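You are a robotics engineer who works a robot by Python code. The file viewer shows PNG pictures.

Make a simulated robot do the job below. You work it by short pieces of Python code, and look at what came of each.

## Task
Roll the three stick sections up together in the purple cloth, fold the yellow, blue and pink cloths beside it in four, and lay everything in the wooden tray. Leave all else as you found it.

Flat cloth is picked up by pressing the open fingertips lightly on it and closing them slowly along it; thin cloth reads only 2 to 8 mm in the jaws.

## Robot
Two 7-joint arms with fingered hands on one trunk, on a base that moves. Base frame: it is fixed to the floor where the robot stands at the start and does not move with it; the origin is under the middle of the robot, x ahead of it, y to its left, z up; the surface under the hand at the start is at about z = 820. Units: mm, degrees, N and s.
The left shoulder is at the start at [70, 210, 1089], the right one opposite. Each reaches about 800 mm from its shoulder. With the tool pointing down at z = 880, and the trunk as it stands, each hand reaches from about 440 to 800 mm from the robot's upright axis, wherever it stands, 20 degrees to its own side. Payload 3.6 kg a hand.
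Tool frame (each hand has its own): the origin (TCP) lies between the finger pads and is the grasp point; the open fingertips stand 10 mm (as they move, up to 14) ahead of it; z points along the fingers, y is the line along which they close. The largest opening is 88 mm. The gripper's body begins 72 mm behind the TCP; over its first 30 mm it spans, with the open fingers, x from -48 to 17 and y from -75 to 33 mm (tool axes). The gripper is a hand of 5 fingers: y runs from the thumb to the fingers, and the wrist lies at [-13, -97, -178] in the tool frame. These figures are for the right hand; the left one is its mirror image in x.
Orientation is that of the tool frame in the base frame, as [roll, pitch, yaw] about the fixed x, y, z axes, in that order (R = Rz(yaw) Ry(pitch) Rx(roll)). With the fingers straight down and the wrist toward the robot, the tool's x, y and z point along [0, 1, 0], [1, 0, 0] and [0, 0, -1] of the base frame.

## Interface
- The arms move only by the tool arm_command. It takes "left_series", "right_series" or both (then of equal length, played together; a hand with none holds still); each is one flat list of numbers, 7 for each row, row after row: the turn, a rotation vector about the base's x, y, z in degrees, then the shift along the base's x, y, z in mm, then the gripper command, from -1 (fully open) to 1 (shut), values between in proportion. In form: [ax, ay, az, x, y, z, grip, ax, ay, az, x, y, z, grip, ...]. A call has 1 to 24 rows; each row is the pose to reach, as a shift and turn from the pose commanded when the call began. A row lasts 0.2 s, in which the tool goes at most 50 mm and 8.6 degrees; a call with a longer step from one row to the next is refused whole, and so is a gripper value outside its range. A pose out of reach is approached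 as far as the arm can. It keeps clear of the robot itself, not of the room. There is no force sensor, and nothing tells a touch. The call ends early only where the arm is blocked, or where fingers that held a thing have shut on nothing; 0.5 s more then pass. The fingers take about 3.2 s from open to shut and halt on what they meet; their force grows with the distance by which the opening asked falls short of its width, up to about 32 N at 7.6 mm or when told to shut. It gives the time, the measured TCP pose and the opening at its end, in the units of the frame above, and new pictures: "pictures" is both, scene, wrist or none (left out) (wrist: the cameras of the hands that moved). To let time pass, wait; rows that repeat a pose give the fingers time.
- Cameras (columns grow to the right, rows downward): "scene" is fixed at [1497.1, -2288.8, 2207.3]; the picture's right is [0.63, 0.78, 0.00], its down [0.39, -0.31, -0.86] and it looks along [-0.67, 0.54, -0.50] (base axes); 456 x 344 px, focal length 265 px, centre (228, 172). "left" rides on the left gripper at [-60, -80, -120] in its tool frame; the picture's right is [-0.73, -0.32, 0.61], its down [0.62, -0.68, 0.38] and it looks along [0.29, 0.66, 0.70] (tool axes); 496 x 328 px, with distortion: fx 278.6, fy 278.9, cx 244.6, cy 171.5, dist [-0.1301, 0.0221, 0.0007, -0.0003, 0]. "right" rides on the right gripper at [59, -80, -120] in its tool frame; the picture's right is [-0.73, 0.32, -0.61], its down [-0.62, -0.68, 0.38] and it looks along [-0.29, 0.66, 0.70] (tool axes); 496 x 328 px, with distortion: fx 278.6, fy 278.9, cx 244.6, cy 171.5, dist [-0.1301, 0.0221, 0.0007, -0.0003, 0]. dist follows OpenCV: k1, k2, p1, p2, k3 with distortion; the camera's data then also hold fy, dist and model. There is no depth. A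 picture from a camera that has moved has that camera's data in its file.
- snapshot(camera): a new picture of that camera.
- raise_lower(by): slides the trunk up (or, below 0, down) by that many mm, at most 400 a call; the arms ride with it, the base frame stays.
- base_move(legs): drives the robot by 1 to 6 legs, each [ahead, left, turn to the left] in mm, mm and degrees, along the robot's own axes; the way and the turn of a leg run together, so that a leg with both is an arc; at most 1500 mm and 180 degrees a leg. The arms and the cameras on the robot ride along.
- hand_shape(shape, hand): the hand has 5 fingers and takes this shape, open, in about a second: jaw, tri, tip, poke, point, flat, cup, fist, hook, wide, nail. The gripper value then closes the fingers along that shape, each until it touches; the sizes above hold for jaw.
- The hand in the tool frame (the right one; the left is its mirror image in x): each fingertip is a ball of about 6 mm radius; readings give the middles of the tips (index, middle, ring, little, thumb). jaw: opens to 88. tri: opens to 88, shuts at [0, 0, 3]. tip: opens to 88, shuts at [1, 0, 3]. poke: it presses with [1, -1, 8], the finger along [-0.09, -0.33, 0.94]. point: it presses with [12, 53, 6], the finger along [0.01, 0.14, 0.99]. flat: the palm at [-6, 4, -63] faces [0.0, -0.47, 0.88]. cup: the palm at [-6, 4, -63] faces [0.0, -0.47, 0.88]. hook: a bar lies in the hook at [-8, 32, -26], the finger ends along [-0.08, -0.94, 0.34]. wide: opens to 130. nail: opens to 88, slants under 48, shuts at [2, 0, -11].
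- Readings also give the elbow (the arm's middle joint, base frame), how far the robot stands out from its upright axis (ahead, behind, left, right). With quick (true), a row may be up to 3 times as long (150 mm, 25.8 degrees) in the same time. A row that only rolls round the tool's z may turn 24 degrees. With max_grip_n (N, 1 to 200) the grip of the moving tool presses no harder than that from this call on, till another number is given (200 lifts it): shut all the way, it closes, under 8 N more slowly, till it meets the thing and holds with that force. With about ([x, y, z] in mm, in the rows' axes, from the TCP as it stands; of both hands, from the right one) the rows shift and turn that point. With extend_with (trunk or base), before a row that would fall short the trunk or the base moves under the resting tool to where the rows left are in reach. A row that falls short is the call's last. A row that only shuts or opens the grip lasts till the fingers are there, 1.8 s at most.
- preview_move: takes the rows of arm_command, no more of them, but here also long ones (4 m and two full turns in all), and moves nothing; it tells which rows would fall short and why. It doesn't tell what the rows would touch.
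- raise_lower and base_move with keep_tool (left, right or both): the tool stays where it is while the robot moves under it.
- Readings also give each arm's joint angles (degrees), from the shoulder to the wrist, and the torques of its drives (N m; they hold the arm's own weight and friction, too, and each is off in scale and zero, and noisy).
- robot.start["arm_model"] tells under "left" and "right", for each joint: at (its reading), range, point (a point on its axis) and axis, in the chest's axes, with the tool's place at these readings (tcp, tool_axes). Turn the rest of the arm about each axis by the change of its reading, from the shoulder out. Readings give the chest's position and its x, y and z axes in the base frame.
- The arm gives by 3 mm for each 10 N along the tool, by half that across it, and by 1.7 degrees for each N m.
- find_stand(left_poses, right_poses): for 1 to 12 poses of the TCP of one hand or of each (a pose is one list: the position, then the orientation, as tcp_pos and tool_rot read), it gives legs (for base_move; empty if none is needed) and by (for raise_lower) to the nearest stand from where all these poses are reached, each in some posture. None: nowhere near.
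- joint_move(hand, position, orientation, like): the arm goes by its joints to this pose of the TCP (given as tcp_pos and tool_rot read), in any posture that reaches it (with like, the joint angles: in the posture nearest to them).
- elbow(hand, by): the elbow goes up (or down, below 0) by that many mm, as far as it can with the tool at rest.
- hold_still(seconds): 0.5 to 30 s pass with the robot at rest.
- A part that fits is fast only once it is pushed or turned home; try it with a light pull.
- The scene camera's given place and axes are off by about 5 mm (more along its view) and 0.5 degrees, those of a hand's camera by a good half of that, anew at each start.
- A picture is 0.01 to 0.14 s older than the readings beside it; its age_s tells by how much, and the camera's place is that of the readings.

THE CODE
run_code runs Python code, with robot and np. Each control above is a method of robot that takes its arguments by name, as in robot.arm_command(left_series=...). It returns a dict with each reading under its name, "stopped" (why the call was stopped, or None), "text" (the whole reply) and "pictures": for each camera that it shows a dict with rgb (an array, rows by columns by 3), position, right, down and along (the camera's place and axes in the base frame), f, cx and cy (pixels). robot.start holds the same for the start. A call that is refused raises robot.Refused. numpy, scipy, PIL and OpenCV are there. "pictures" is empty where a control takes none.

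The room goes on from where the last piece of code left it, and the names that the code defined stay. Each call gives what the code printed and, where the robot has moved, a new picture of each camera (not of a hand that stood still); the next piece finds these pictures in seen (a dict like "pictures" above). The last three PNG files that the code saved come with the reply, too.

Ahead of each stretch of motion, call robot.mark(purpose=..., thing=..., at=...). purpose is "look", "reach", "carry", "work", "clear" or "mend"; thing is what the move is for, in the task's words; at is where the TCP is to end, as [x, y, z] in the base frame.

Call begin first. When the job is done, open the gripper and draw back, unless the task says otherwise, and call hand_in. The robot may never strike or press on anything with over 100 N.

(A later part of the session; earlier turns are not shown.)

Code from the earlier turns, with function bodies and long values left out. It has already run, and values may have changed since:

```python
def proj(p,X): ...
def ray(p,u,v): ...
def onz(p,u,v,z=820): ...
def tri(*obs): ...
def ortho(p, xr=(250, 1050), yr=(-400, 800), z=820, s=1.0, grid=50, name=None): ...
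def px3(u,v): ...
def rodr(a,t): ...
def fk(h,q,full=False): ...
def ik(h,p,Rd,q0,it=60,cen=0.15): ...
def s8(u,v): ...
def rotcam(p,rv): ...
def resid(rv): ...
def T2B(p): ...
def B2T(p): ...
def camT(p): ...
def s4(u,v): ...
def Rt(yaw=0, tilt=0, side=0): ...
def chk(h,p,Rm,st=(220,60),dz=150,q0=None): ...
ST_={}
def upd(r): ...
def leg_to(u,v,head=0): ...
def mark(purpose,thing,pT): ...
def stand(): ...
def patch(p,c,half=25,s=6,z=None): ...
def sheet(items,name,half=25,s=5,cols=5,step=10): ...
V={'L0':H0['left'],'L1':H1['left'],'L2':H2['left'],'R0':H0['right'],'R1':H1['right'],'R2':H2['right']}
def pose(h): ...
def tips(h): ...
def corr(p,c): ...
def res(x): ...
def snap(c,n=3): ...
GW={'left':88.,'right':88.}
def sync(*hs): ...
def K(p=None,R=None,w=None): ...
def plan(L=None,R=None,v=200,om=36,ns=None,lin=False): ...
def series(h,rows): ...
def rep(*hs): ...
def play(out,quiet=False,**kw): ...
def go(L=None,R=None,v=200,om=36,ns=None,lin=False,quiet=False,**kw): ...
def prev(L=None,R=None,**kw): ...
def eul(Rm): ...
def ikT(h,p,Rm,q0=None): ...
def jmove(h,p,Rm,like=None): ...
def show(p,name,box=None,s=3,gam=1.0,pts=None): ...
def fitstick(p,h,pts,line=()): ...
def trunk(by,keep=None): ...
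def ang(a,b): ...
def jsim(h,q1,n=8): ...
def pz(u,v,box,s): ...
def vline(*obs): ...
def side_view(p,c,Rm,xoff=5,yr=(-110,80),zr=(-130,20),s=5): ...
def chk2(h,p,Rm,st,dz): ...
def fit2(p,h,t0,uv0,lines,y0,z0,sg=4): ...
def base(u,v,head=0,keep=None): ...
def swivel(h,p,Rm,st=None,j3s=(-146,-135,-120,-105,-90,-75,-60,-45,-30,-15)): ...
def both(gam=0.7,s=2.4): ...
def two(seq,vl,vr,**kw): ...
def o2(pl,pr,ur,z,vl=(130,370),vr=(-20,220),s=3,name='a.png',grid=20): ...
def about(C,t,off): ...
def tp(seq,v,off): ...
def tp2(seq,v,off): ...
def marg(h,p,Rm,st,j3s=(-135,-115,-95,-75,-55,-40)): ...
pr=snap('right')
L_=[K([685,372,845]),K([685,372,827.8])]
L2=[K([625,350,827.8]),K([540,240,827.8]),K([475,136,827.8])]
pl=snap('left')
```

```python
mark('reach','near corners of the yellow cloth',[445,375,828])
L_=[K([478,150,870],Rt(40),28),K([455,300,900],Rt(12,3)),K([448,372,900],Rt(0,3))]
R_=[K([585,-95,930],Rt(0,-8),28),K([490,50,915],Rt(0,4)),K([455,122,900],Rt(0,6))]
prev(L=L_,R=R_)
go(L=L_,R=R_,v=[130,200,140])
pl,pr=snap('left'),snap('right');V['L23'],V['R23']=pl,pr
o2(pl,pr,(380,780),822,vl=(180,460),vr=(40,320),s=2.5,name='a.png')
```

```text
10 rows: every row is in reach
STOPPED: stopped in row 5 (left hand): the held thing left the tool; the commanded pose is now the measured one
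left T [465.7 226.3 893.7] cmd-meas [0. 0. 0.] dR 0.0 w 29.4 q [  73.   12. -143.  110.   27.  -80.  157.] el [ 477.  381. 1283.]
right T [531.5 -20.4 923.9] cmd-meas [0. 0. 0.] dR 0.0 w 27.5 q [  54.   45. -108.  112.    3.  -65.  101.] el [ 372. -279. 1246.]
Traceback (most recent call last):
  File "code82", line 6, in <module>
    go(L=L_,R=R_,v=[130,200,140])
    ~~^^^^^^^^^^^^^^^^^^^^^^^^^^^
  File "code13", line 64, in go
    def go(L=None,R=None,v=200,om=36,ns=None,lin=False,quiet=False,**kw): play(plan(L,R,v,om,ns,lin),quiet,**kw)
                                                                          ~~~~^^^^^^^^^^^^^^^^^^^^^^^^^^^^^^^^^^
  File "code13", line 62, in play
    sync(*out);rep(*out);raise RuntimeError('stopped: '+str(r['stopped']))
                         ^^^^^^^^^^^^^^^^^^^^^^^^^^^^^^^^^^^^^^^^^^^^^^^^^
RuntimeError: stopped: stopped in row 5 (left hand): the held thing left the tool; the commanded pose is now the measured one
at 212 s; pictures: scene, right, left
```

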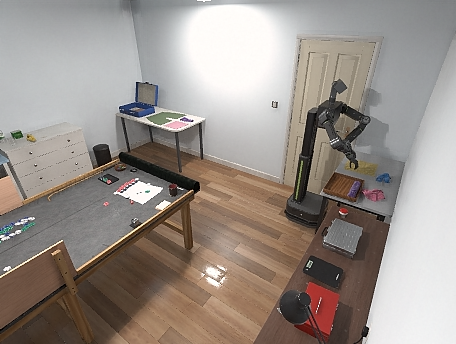

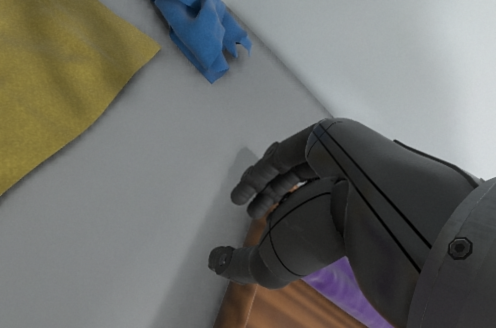

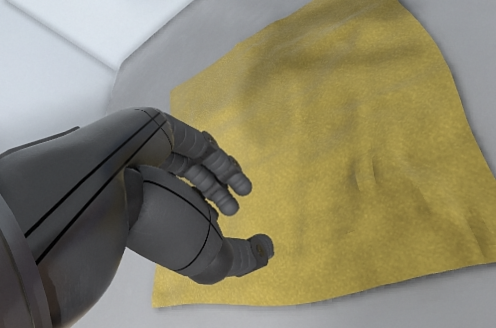

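```python
GW['left']=GW['right']=28
go(L=[K([448,372,895],Rt(0,3))],R=[K([455,122,895],Rt(0,6))],v=180)
pl,pr=snap('left'),snap('right');V['L23'],V['R23']=pl,pr
o2(pl,pr,(380,780),822,vl=(180,460),vr=(40,320),s=2.5,name='a.png')
```

```text
t 213.6 rows 5
left T [447.2 374.6 894.8] cmd-meas [ 0.8 -2.6  0.2] dR 0.2 w 26.5 q [  70.   53. -142.  118.  -11.  -58.  125.] el [ 371.  574. 1303.]
right T [455.  124.7 895.4] cmd-meas [-0.  -2.7 -0.4] dR 0.3 w 27.8 q [  47.   20. -109.  105.    9.  -81.  106.] el [ 400. -162. 1185.]
at 214 s; pictures: scene, right, left, a.png
```

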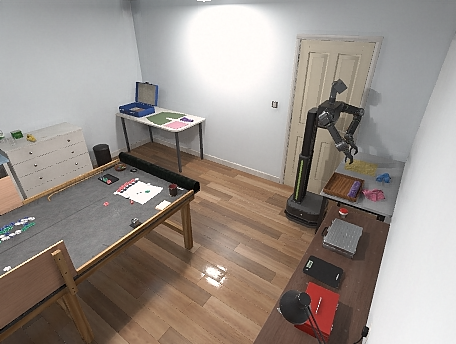

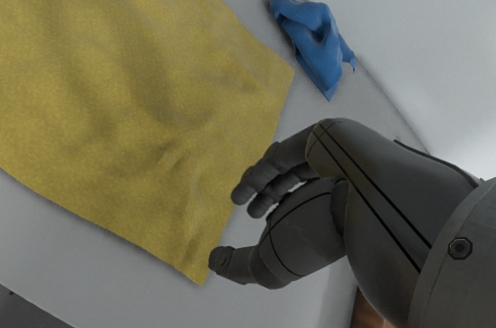

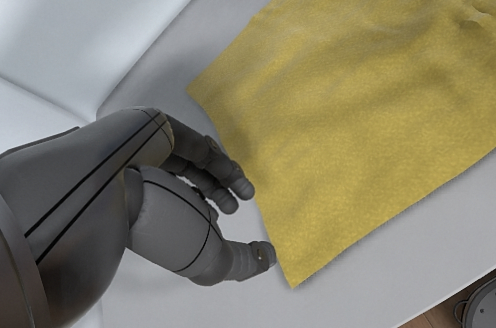

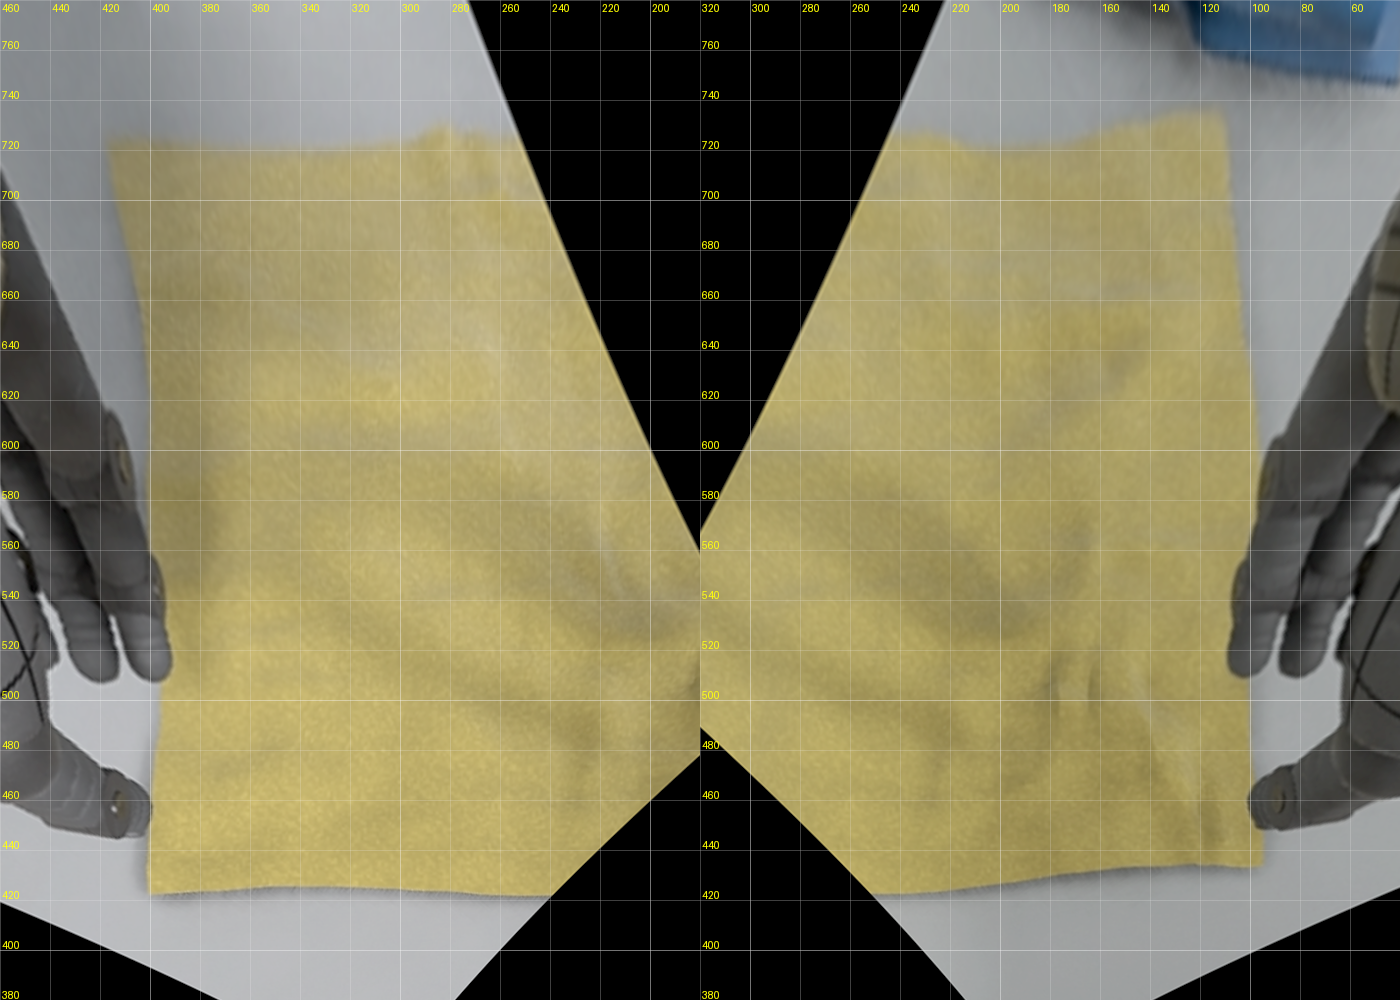

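```python
sync()
go(L=[K([447,377,898],Rt(2,0),26)],R=[K([459,121,898],Rt(2,0),26)],v=60,quiet=True)
trunk(-55)
def arc(p0,p1,h,n=6,t0=0,t1=15,yaw0=0,yaw1=0,zend=None,e=0.8):
    o=[];p0=np.array(p0,float);p1=np.array(p1,float)
    for k in range(1,n+1):
        a=np.pi*k/n;s=(1-np.cos(a))/2;s=e*s+(1-e)*k/n
        p=p0+(p1-p0)*s;p[2]+=h*np.sin(a);o.append(K(p,Rt(yaw0+(yaw1-yaw0)*s,t0+(t1-t0)*min(1,s*2))))
    return o
prev(L=[K([447,377,828])]+arc([455,377,829],[700,391,842],95,t1=16,yaw0=2,yaw1=2),R=[K([459,121,828])]+arc([467,121,829],[709,135,842],95,t1=16,yaw0=2,yaw1=2))
```

```text
stand [ 116.6  127.6   -0.3 1338.7]
left T [447.3 375.5 843.3] cmd-meas [0. 0. 0.] dR 0.0 w 25.1 q [  66.   55. -139.  118.  -14.  -62.  126.] el [ 361.  578. 1241.]
right T [458.2 119.1 843. ] cmd-meas [0. 0. 0.] dR 0.0 w 26.7 q [  56.   17. -122.  106.    7.  -81.  118.] el [ 429. -148. 1159.]
13 rows: every row is in reach
at 217 s; pictures: scene, right, left
```

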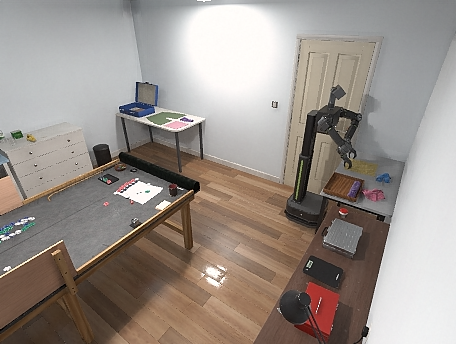

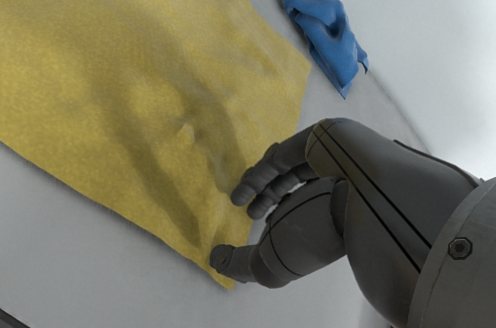

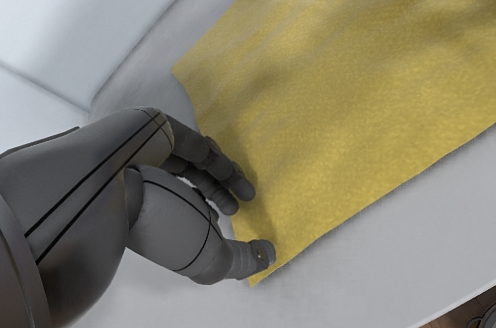

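```python
go(L=[K([447,376,827.3],Rt(2))],R=[K([458,121,827.3],Rt(2))],v=30)
go(L=[K([455,376.3,827.3],w=0)],R=[K([466,121.3,827.3],w=0)],ns=[9],lin=True,max_grip_n=12)
print(ST_['left_fingertips'],ST_['right_fingertips'])
pl,pr=both()
```

```text
t 217.8 rows 3
left T [447.3 375.5 829.9] cmd-meas [-0.3  0.5 -2.6] dR 0.2 w 25.4 q [  60.   56. -133.  115.  -15.  -60.  124.] el [ 349.  579. 1226.]
right T [457.6 121.6 830.1] cmd-meas [ 0.4 -0.6 -2.8] dR 0.3 w 27.0 q [  55.   16. -122.  103.    6.  -80.  119.] el [ 425. -142. 1151.]
t 222.7 rows 9
left T [455.1 375.2 829.7] cmd-meas [-0.1  1.1 -2.4] dR 0.4 w 0.0 q [  55.   58. -125.  115.  -14.  -58.  118.] el [ 334.  586. 1219.]
right T [465.8 121.9 829.1] cmd-meas [ 0.2 -0.6 -1.8] dR 0.6 w 8.1 q [  55.   16. -122.  102.    6.  -78.  118.] el [ 426. -142. 1152.]
[[-3.2, 3.2, 4.5], [9.9, 0.7, 3.6], [22.6, -1.3, -1.0], [34.8, -0.2, -10.4], [1.3, 0.1, 1.6]] [[5.6, 8.8, 2.0], [-9.0, 8.2, 1.3], [-22.9, 5.7, -0.1], [-35.3, 7.7, -9.6], [2.1, -0.2, -0.1]]
at 223 s; pictures: scene, right, left, a.png, b.png
```

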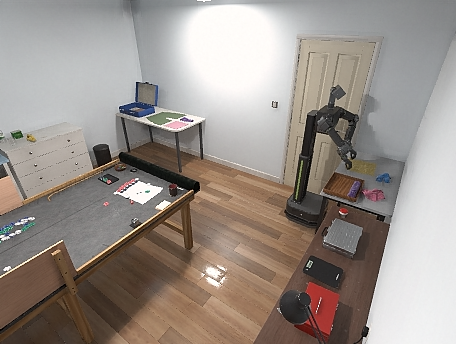

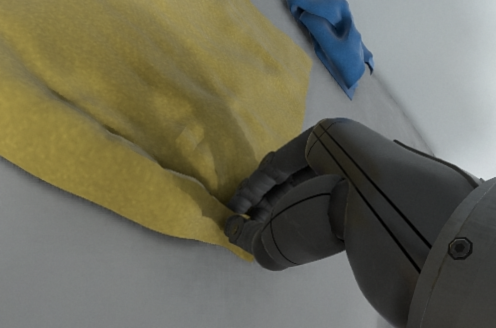

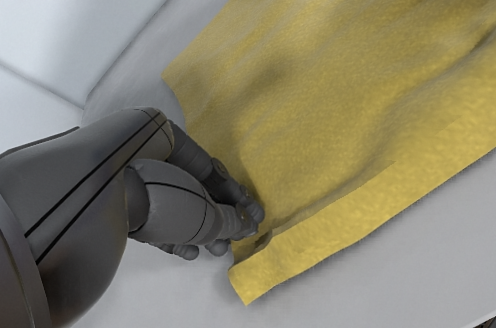

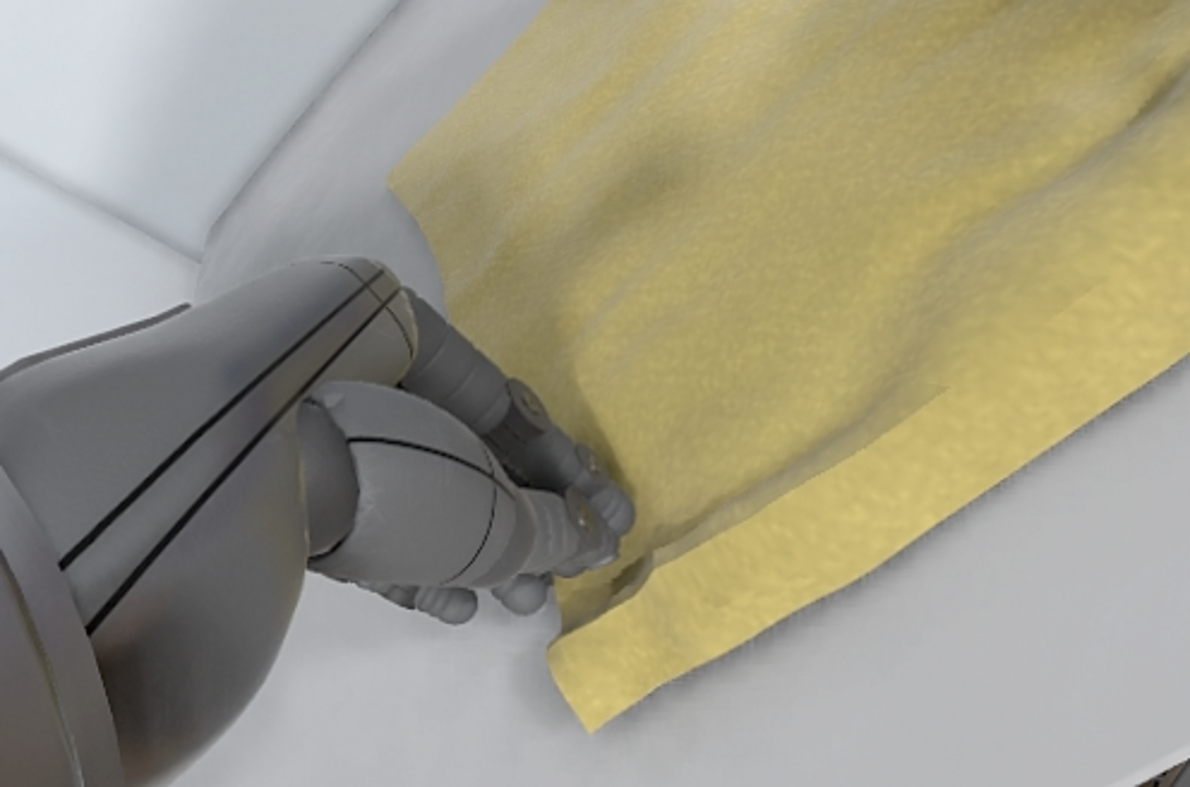

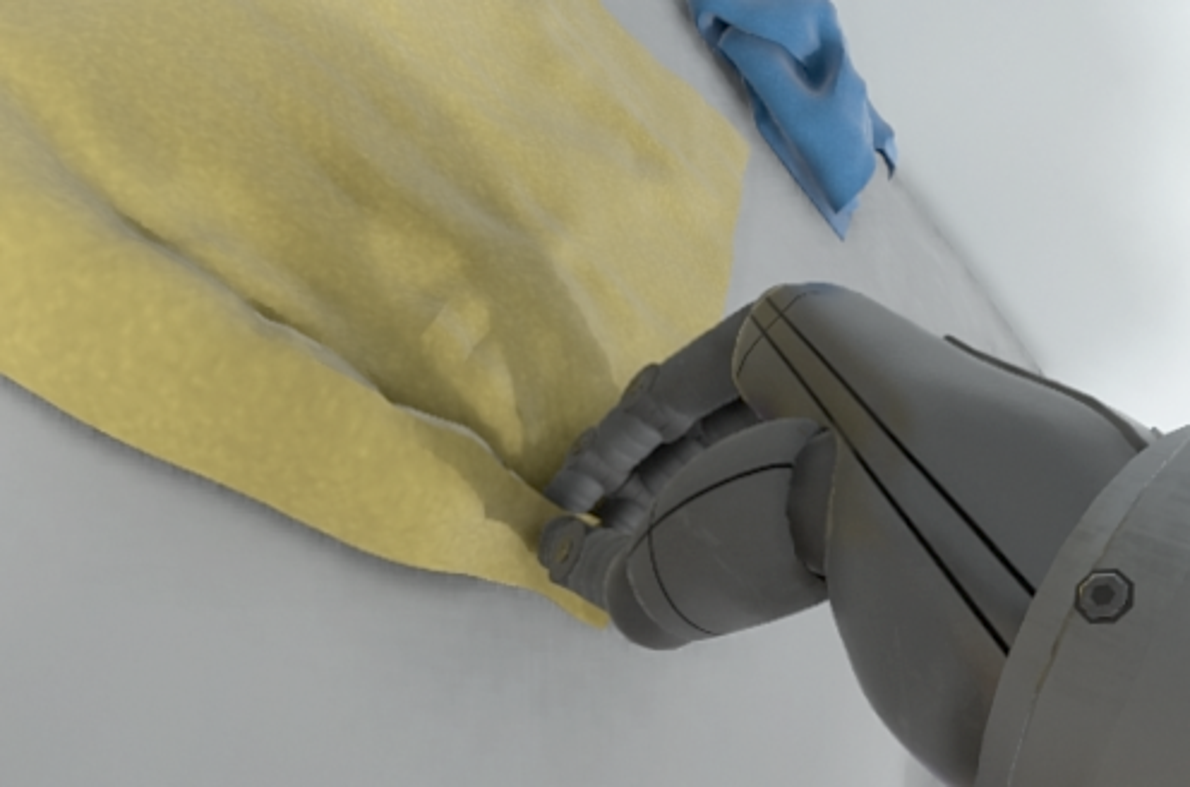

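```python
o2(pl,pr,(380,560),824,vl=(260,440),vr=(60,240),s=4,name='a.png',grid=10)
```

```text
at 223 s; pictures: a.png
```

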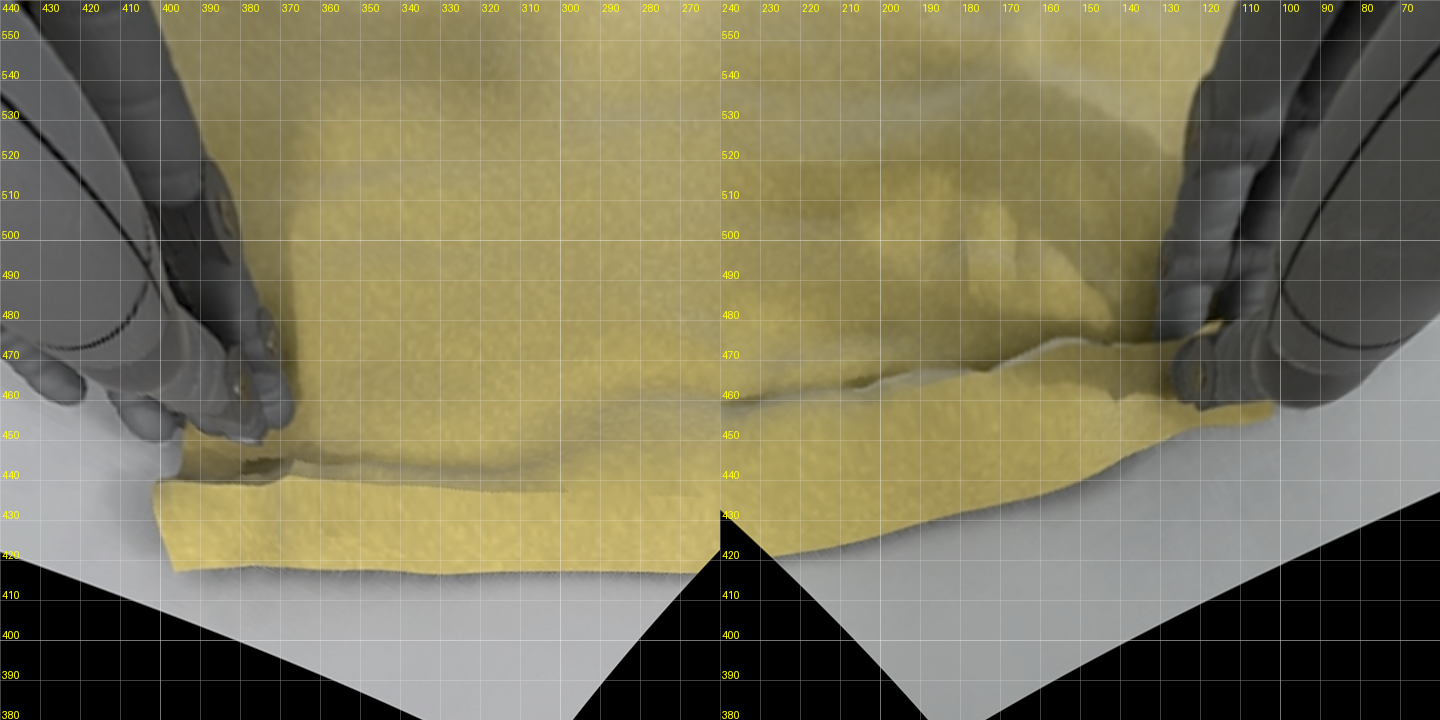

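```python
mark('mend','near left corner of the yellow cloth',[439,373,827])
go(L=[K([452,375,848],Rt(2,-1))],v=80,quiet=True)
go(L=[K([439,373,846],Rt(2,-4),30)],ns=[5],quiet=True)
go(L=[K([439,373,827])],v=35)
print(tips('left'))
go(L=[K([441,373,826.5],Rt(2,-10),0)],ns=[9],lin=True,max_grip_n=12)
print(ST_['left_fingertips'],tips('left'))
pl=snap('left');show(pl,'a.png',(120,100,420,328),4,gam=0.8)
```

```text
t 226.4 rows 3
left T [438.3 371.9 830.5] cmd-meas [ 0.7  1.1 -3.5] dR 0.7 w 28.9 q [  47.   59. -120.  116.  -21.  -62.  118.] el [ 315.  589. 1207.]
[[459.4 367.7 827.8]
 [458.9 381.8 828.7]
 [458.4 396.4 831.8]
 [458.5 408.6 841.8]
 [416.9 372.  827.6]]
t 229.1 rows 9
left T [440.7 372.4 827.9] cmd-meas [ 0.3  0.6 -1.4] dR 0.4 w 4.9 q [  44.   58. -121.  114.  -30.  -67.  124.] el [ 312.  585. 1196.]
[[-5.4, 9.2, 3.5], [8.9, 6.3, 2.2], [22.6, 3.1, 0.1], [35.5, 6.2, -9.5], [-0.6, -1.8, -0.5]] [[450.6 367.4 826. ]
 [447.  381.6 826.8]
 [442.9 395.1 828.4]
 [443.8 408.1 838.4]
 [438.9 371.8 828.1]]
at 229 s; pictures: scene, left, a.png
```

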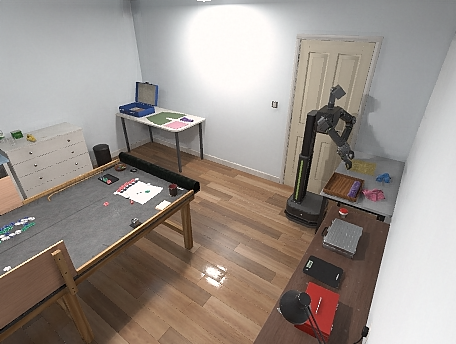

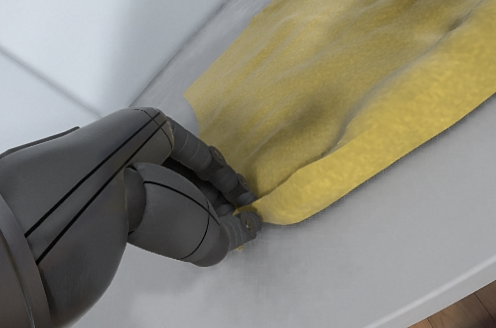

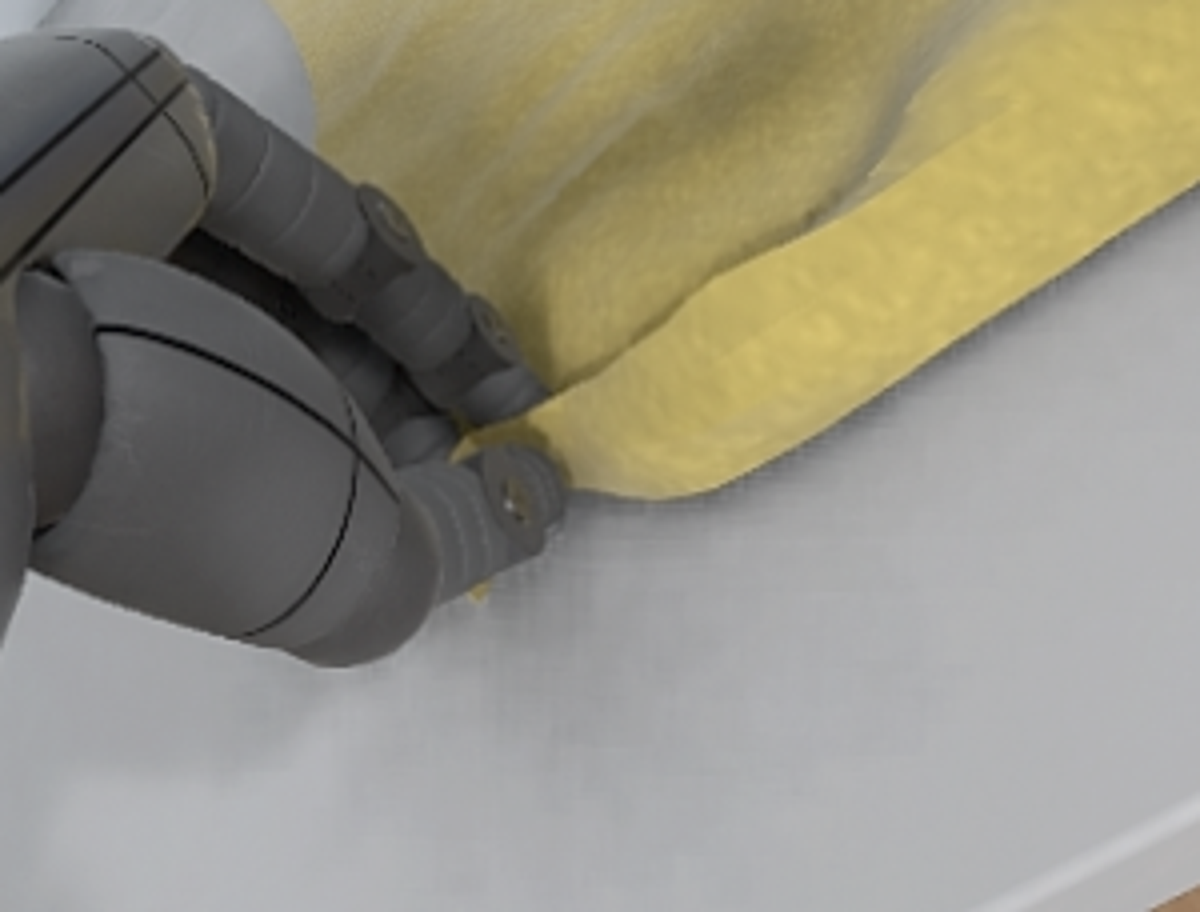

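```python
mark('work','fold the yellow cloth in half',[695,390,842])
go(L=[K([455,375,865],Rt(2,0)),K([510,380,920],Rt(2,10)),K([590,384,935],Rt(2,16))],R=[K([474,122,865],Rt(2,6)),K([523,125,920],Rt(2,13)),K([600,129,935],Rt(2,16))],v=110)
pl,pr=both()
o2(pl,pr,(500,800),822,vl=(200,480),vr=(40,320),s=2.5,name='c.png')
```

```text
t 232.4 rows 10
left T [590.3 384.2 934.4] cmd-meas [-0.3 -0.2  0.6] dR 0.2 w 4.3 q [  80.   56. -117.  105.   50.  -49.   72.] el [ 381.  578. 1293.]
right T [600.7 128.4 934. ] cmd-meas [-0.7  0.6  1. ] dR 0.7 w 6.2 q [  76.   16. -111.   91.   51.  -64.   88.] el [ 478. -142. 1256.]
at 232 s; pictures: scene, right, left, a.png, b.png, c.png
```

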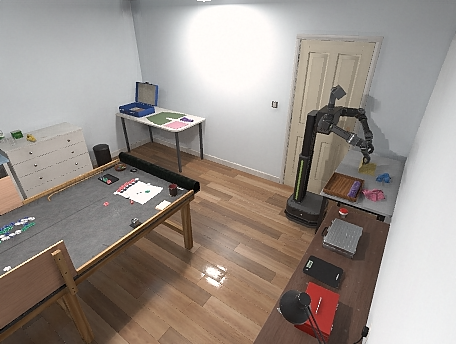

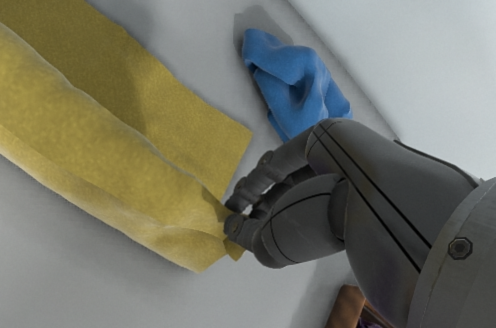

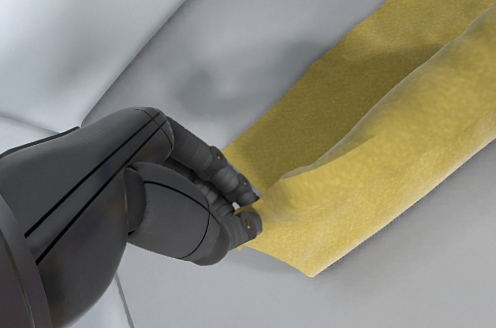

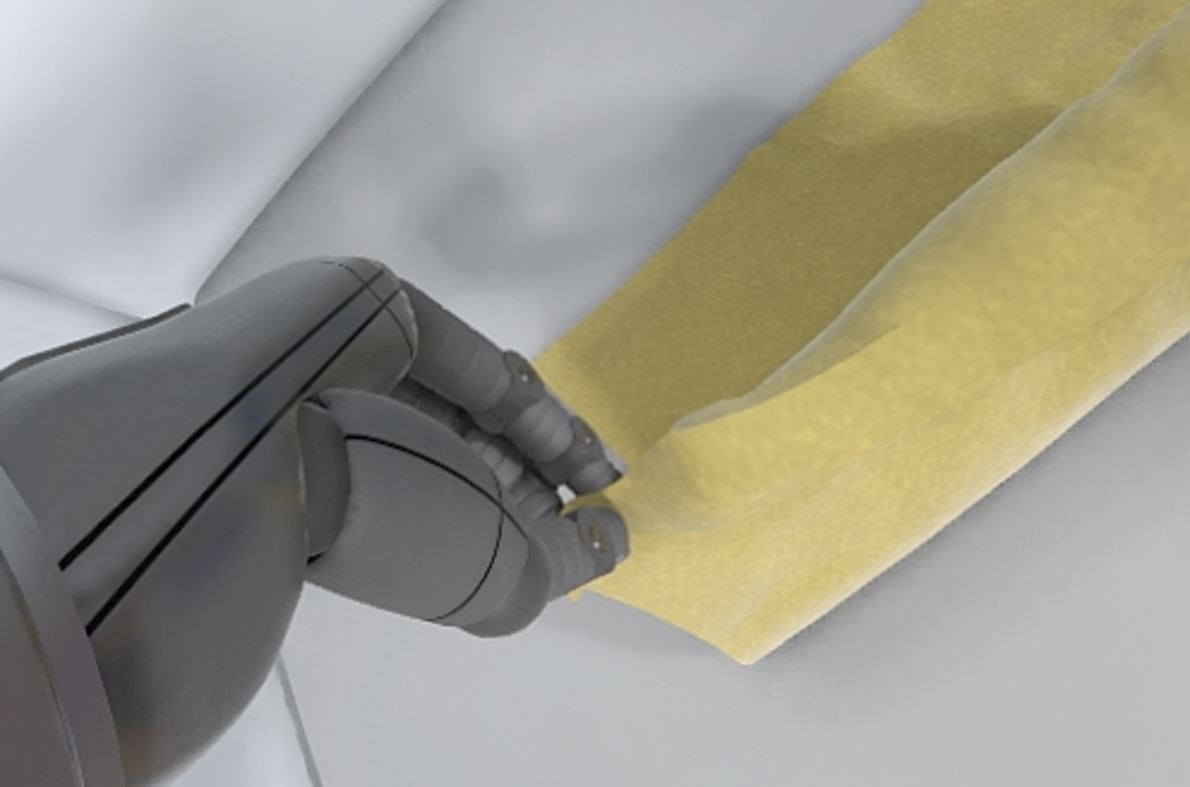

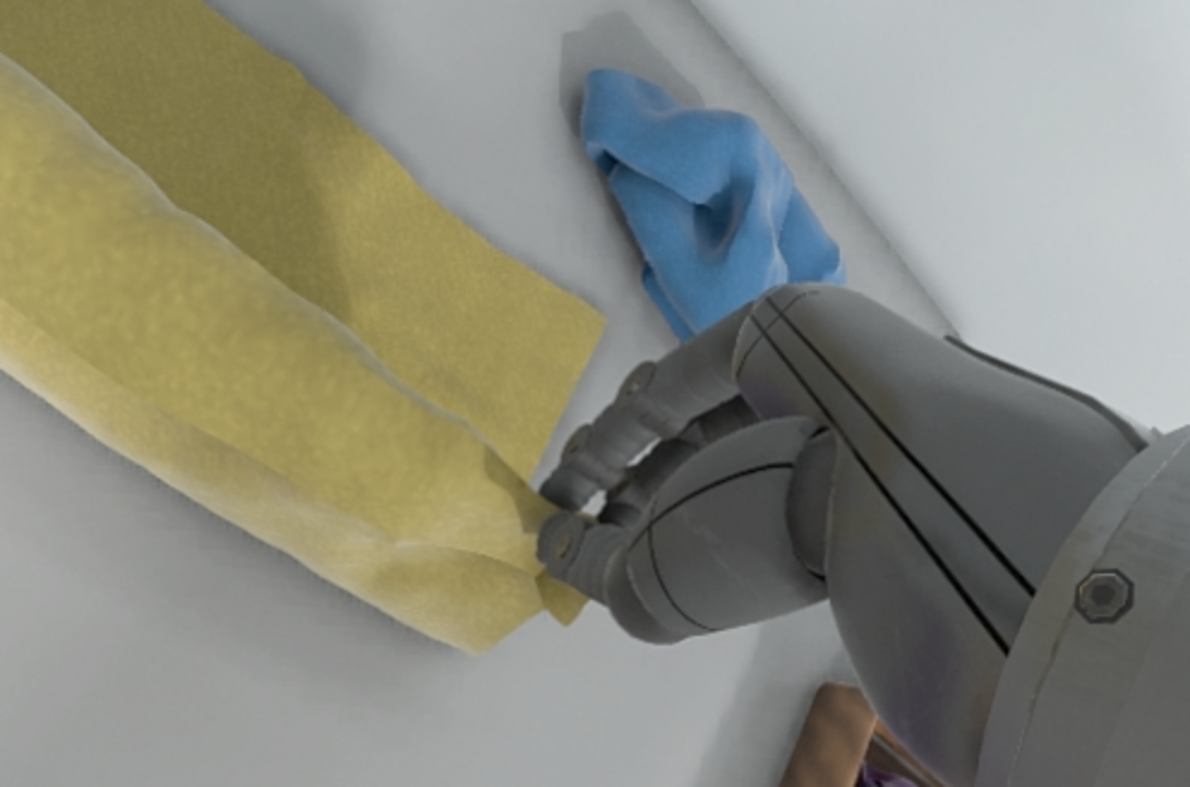

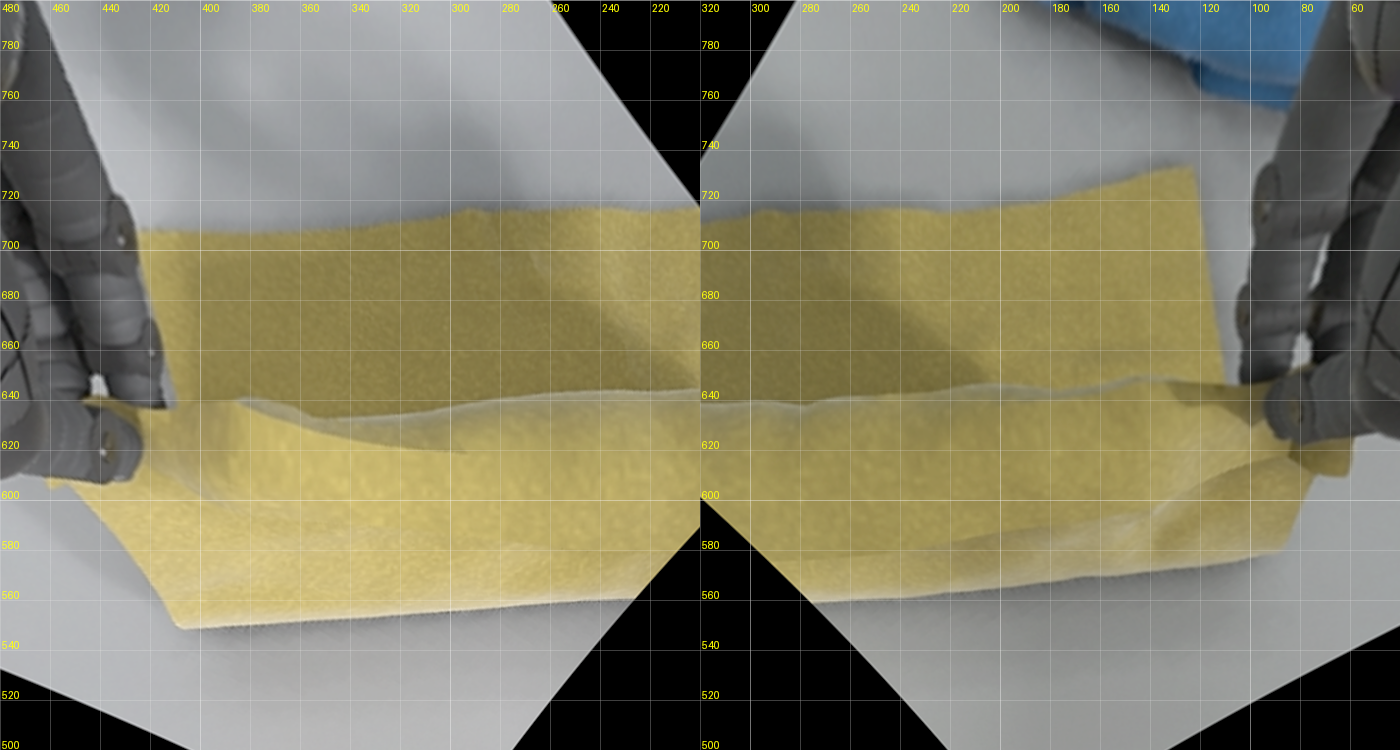

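```python
rep()
pl,pr=both()
```

```text
left T [590.3 384.2 934.4] cmd-meas [-0.3 -0.2  0.6] dR 0.2 w 4.3 q [  80.   56. -117.  105.   50.  -49.   72.] el [ 381.  578. 1293.]
right T [600.7 128.4 934. ] cmd-meas [-0.7  0.6  1. ] dR 0.7 w 6.2 q [  76.   16. -111.   91.   51.  -64.   88.] el [ 478. -142. 1256.]
at 232 s; pictures: a.png, b.png
```

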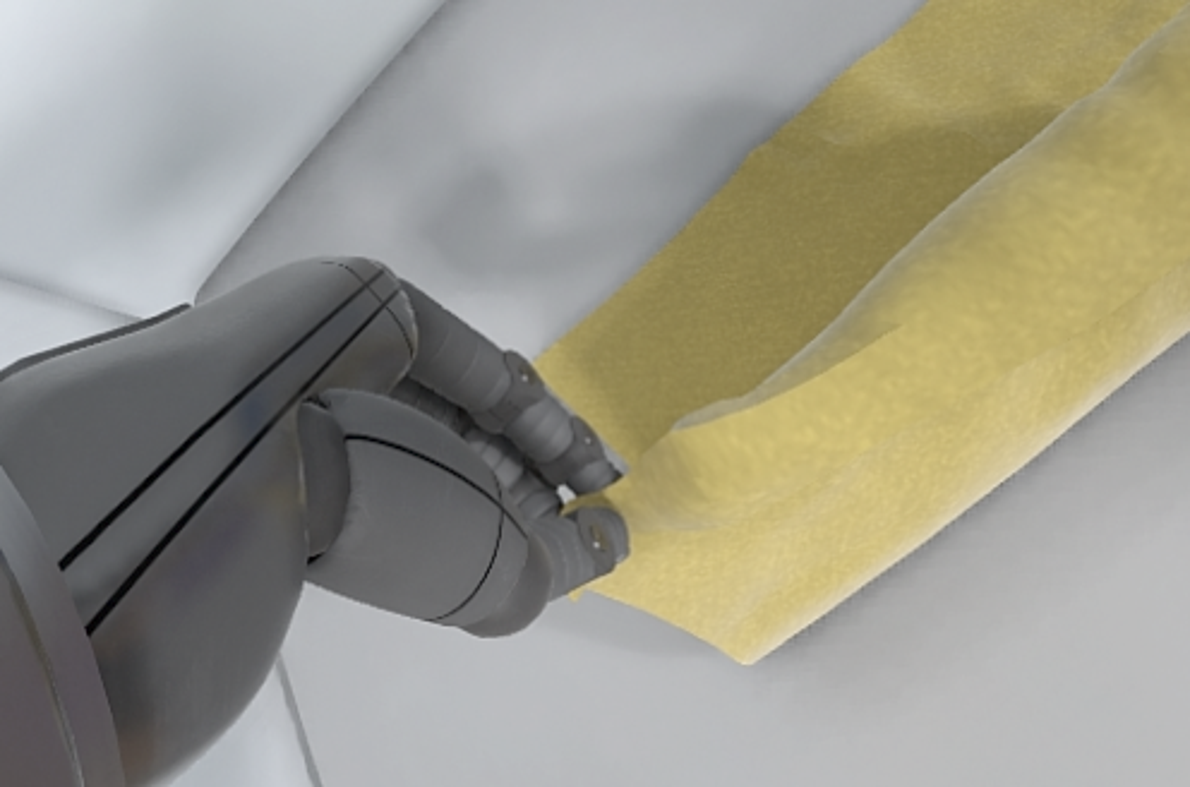

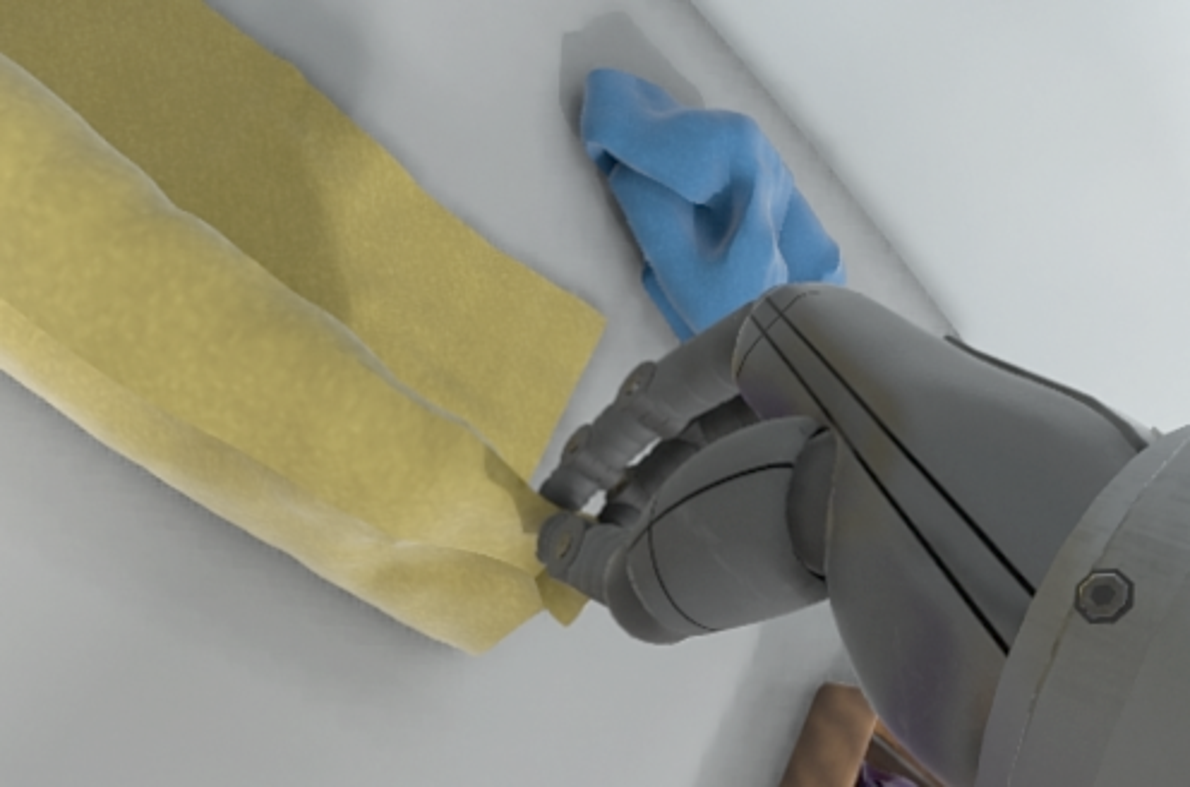

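```python
Lk=[K([640,391,908],Rt(3,17)),K([672,396,868],Rt(4,18)),K([682,398,848],Rt(4,18))]
Rk=[K([657,137,908],Rt(3,17)),K([693,143,868],Rt(4,18)),K([704,145,848],Rt(4,18))]
prev(L=Lk,R=Rk,v=130)
```

```text
7 rows: every row is in reach
at 232 s; pictures: scene
```

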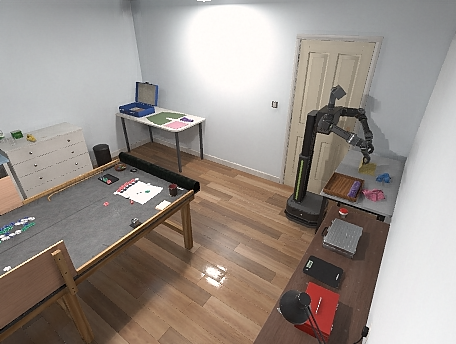

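```python
mark('work','fold the yellow cloth in half',[704,145,848])
go(L=Lk,R=Rk,v=130)
pl,pr=both()
o2(pl,pr,(520,780),824,vl=(240,480),vr=(70,310),name='c.png',s=2.6)
```

```text
t 234.5 rows 7
left T [682.6 397.5 847.6] cmd-meas [-0.6  0.5  0.4] dR 0.1 w 4.3 q [  69.   36. -114.   63.   72.  -36.   49.] el [ 435.  497. 1236.]
right T [705.8 144.3 846.1] cmd-meas [-1.8  0.7  1.9] dR 0.4 w 6.2 q [  61.  -10. -103.   24.   69.  -46.   42.] el [ 446.   -4. 1190.]
at 235 s; pictures: scene, right, left, a.png, b.png, c.png
```

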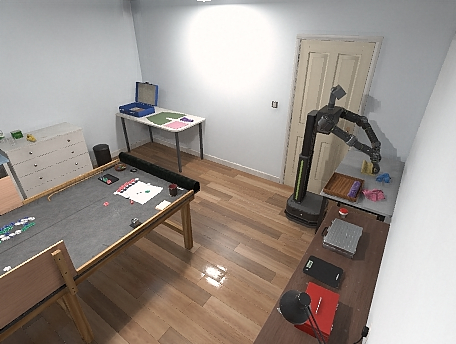

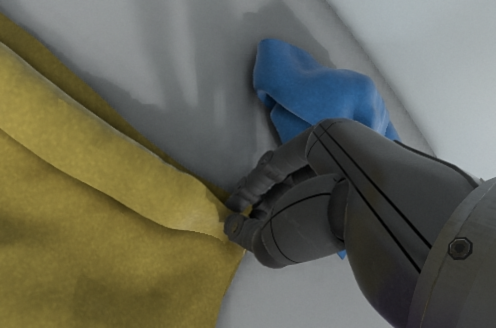

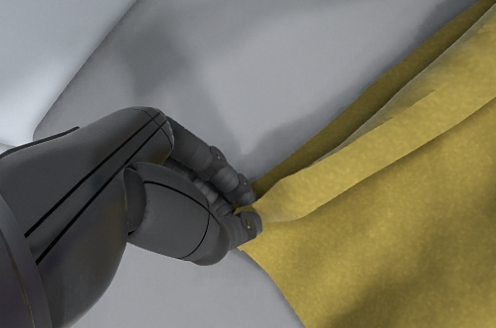

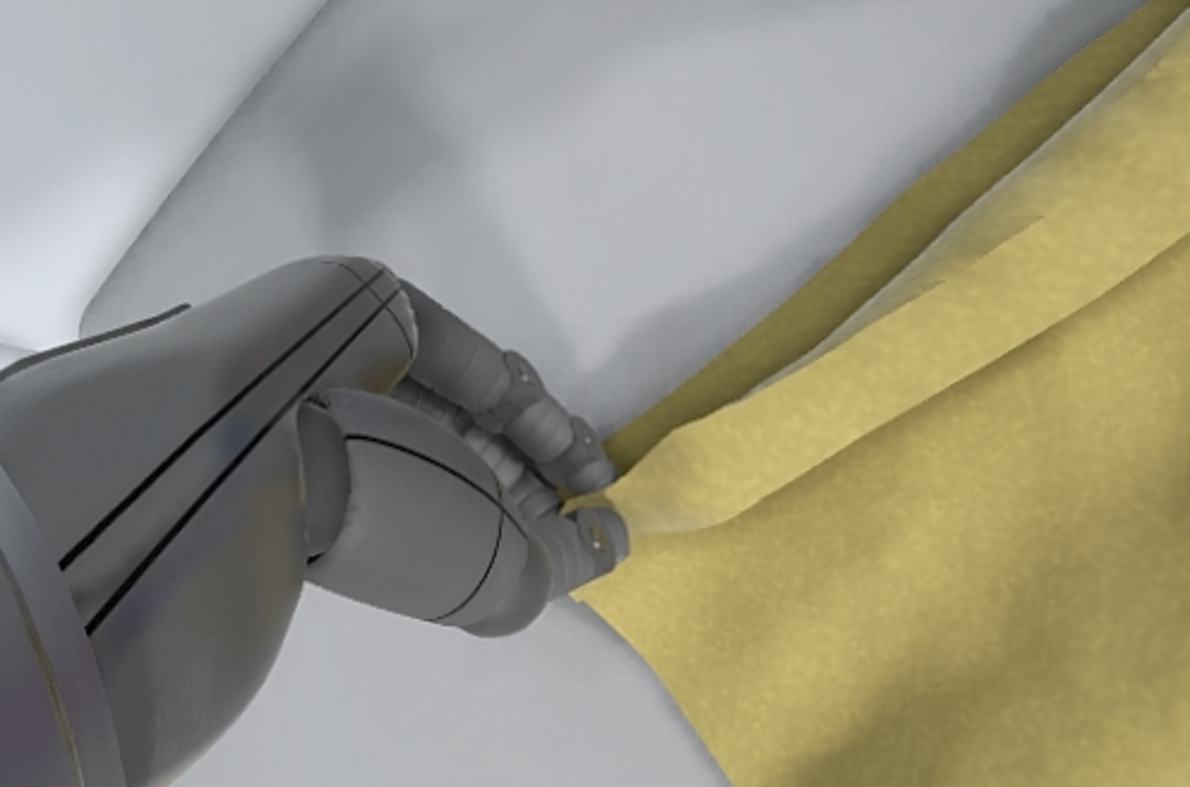

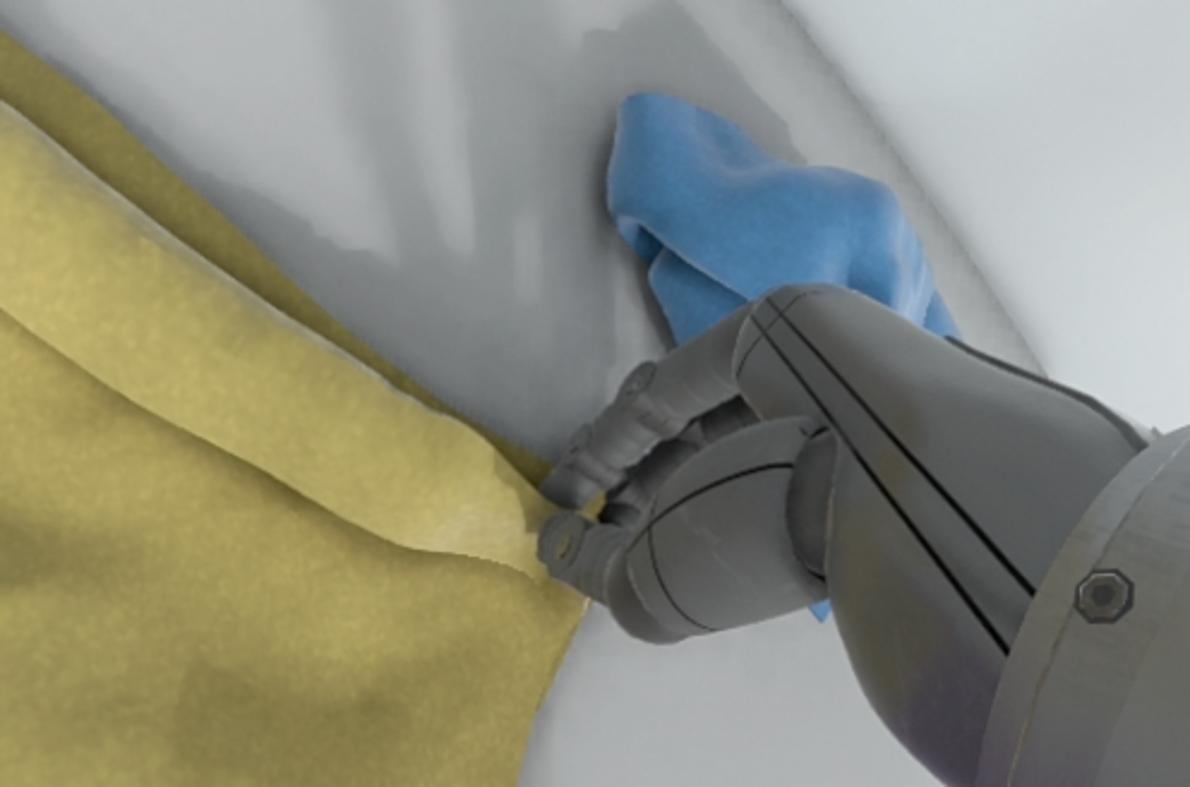

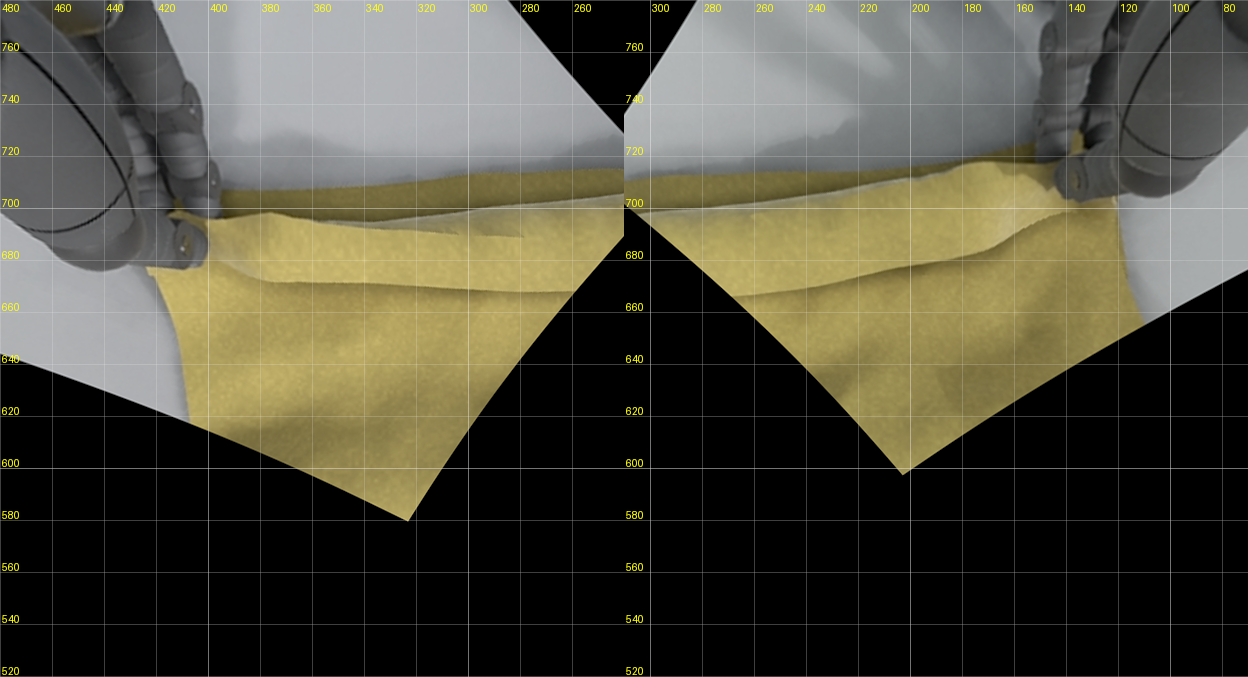

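```python
mark('clear','let go of the yellow cloth',[726,147,856])
go(L=[K([682,399,845],Rt(4,18),18)],R=[K([704,146,846],Rt(4,18),18)],ns=[3],lin=True)
pl,pr=both()
o2(pl,pr,(560,780),824,vl=(240,480),vr=(70,310),name='c.png',s=2.6)
```

```text
t 236.3 rows 3
left T [682.6 398.9 844.5] cmd-meas [-0.6  0.1  0.5] dR 0.2 w 17.3 q [  69.   36. -114.   63.   72.  -35.   49.] el [ 435.  496. 1234.]
right T [707. 146. 844.] cmd-meas [-3.  0.  2.] dR 0.5 w 18.6 q [  60.  -12. -102.   19.   70.  -45.   40.] el [ 442.    7. 1188.]
at 236 s; pictures: scene, right, left, a.png, b.png, c.png
```

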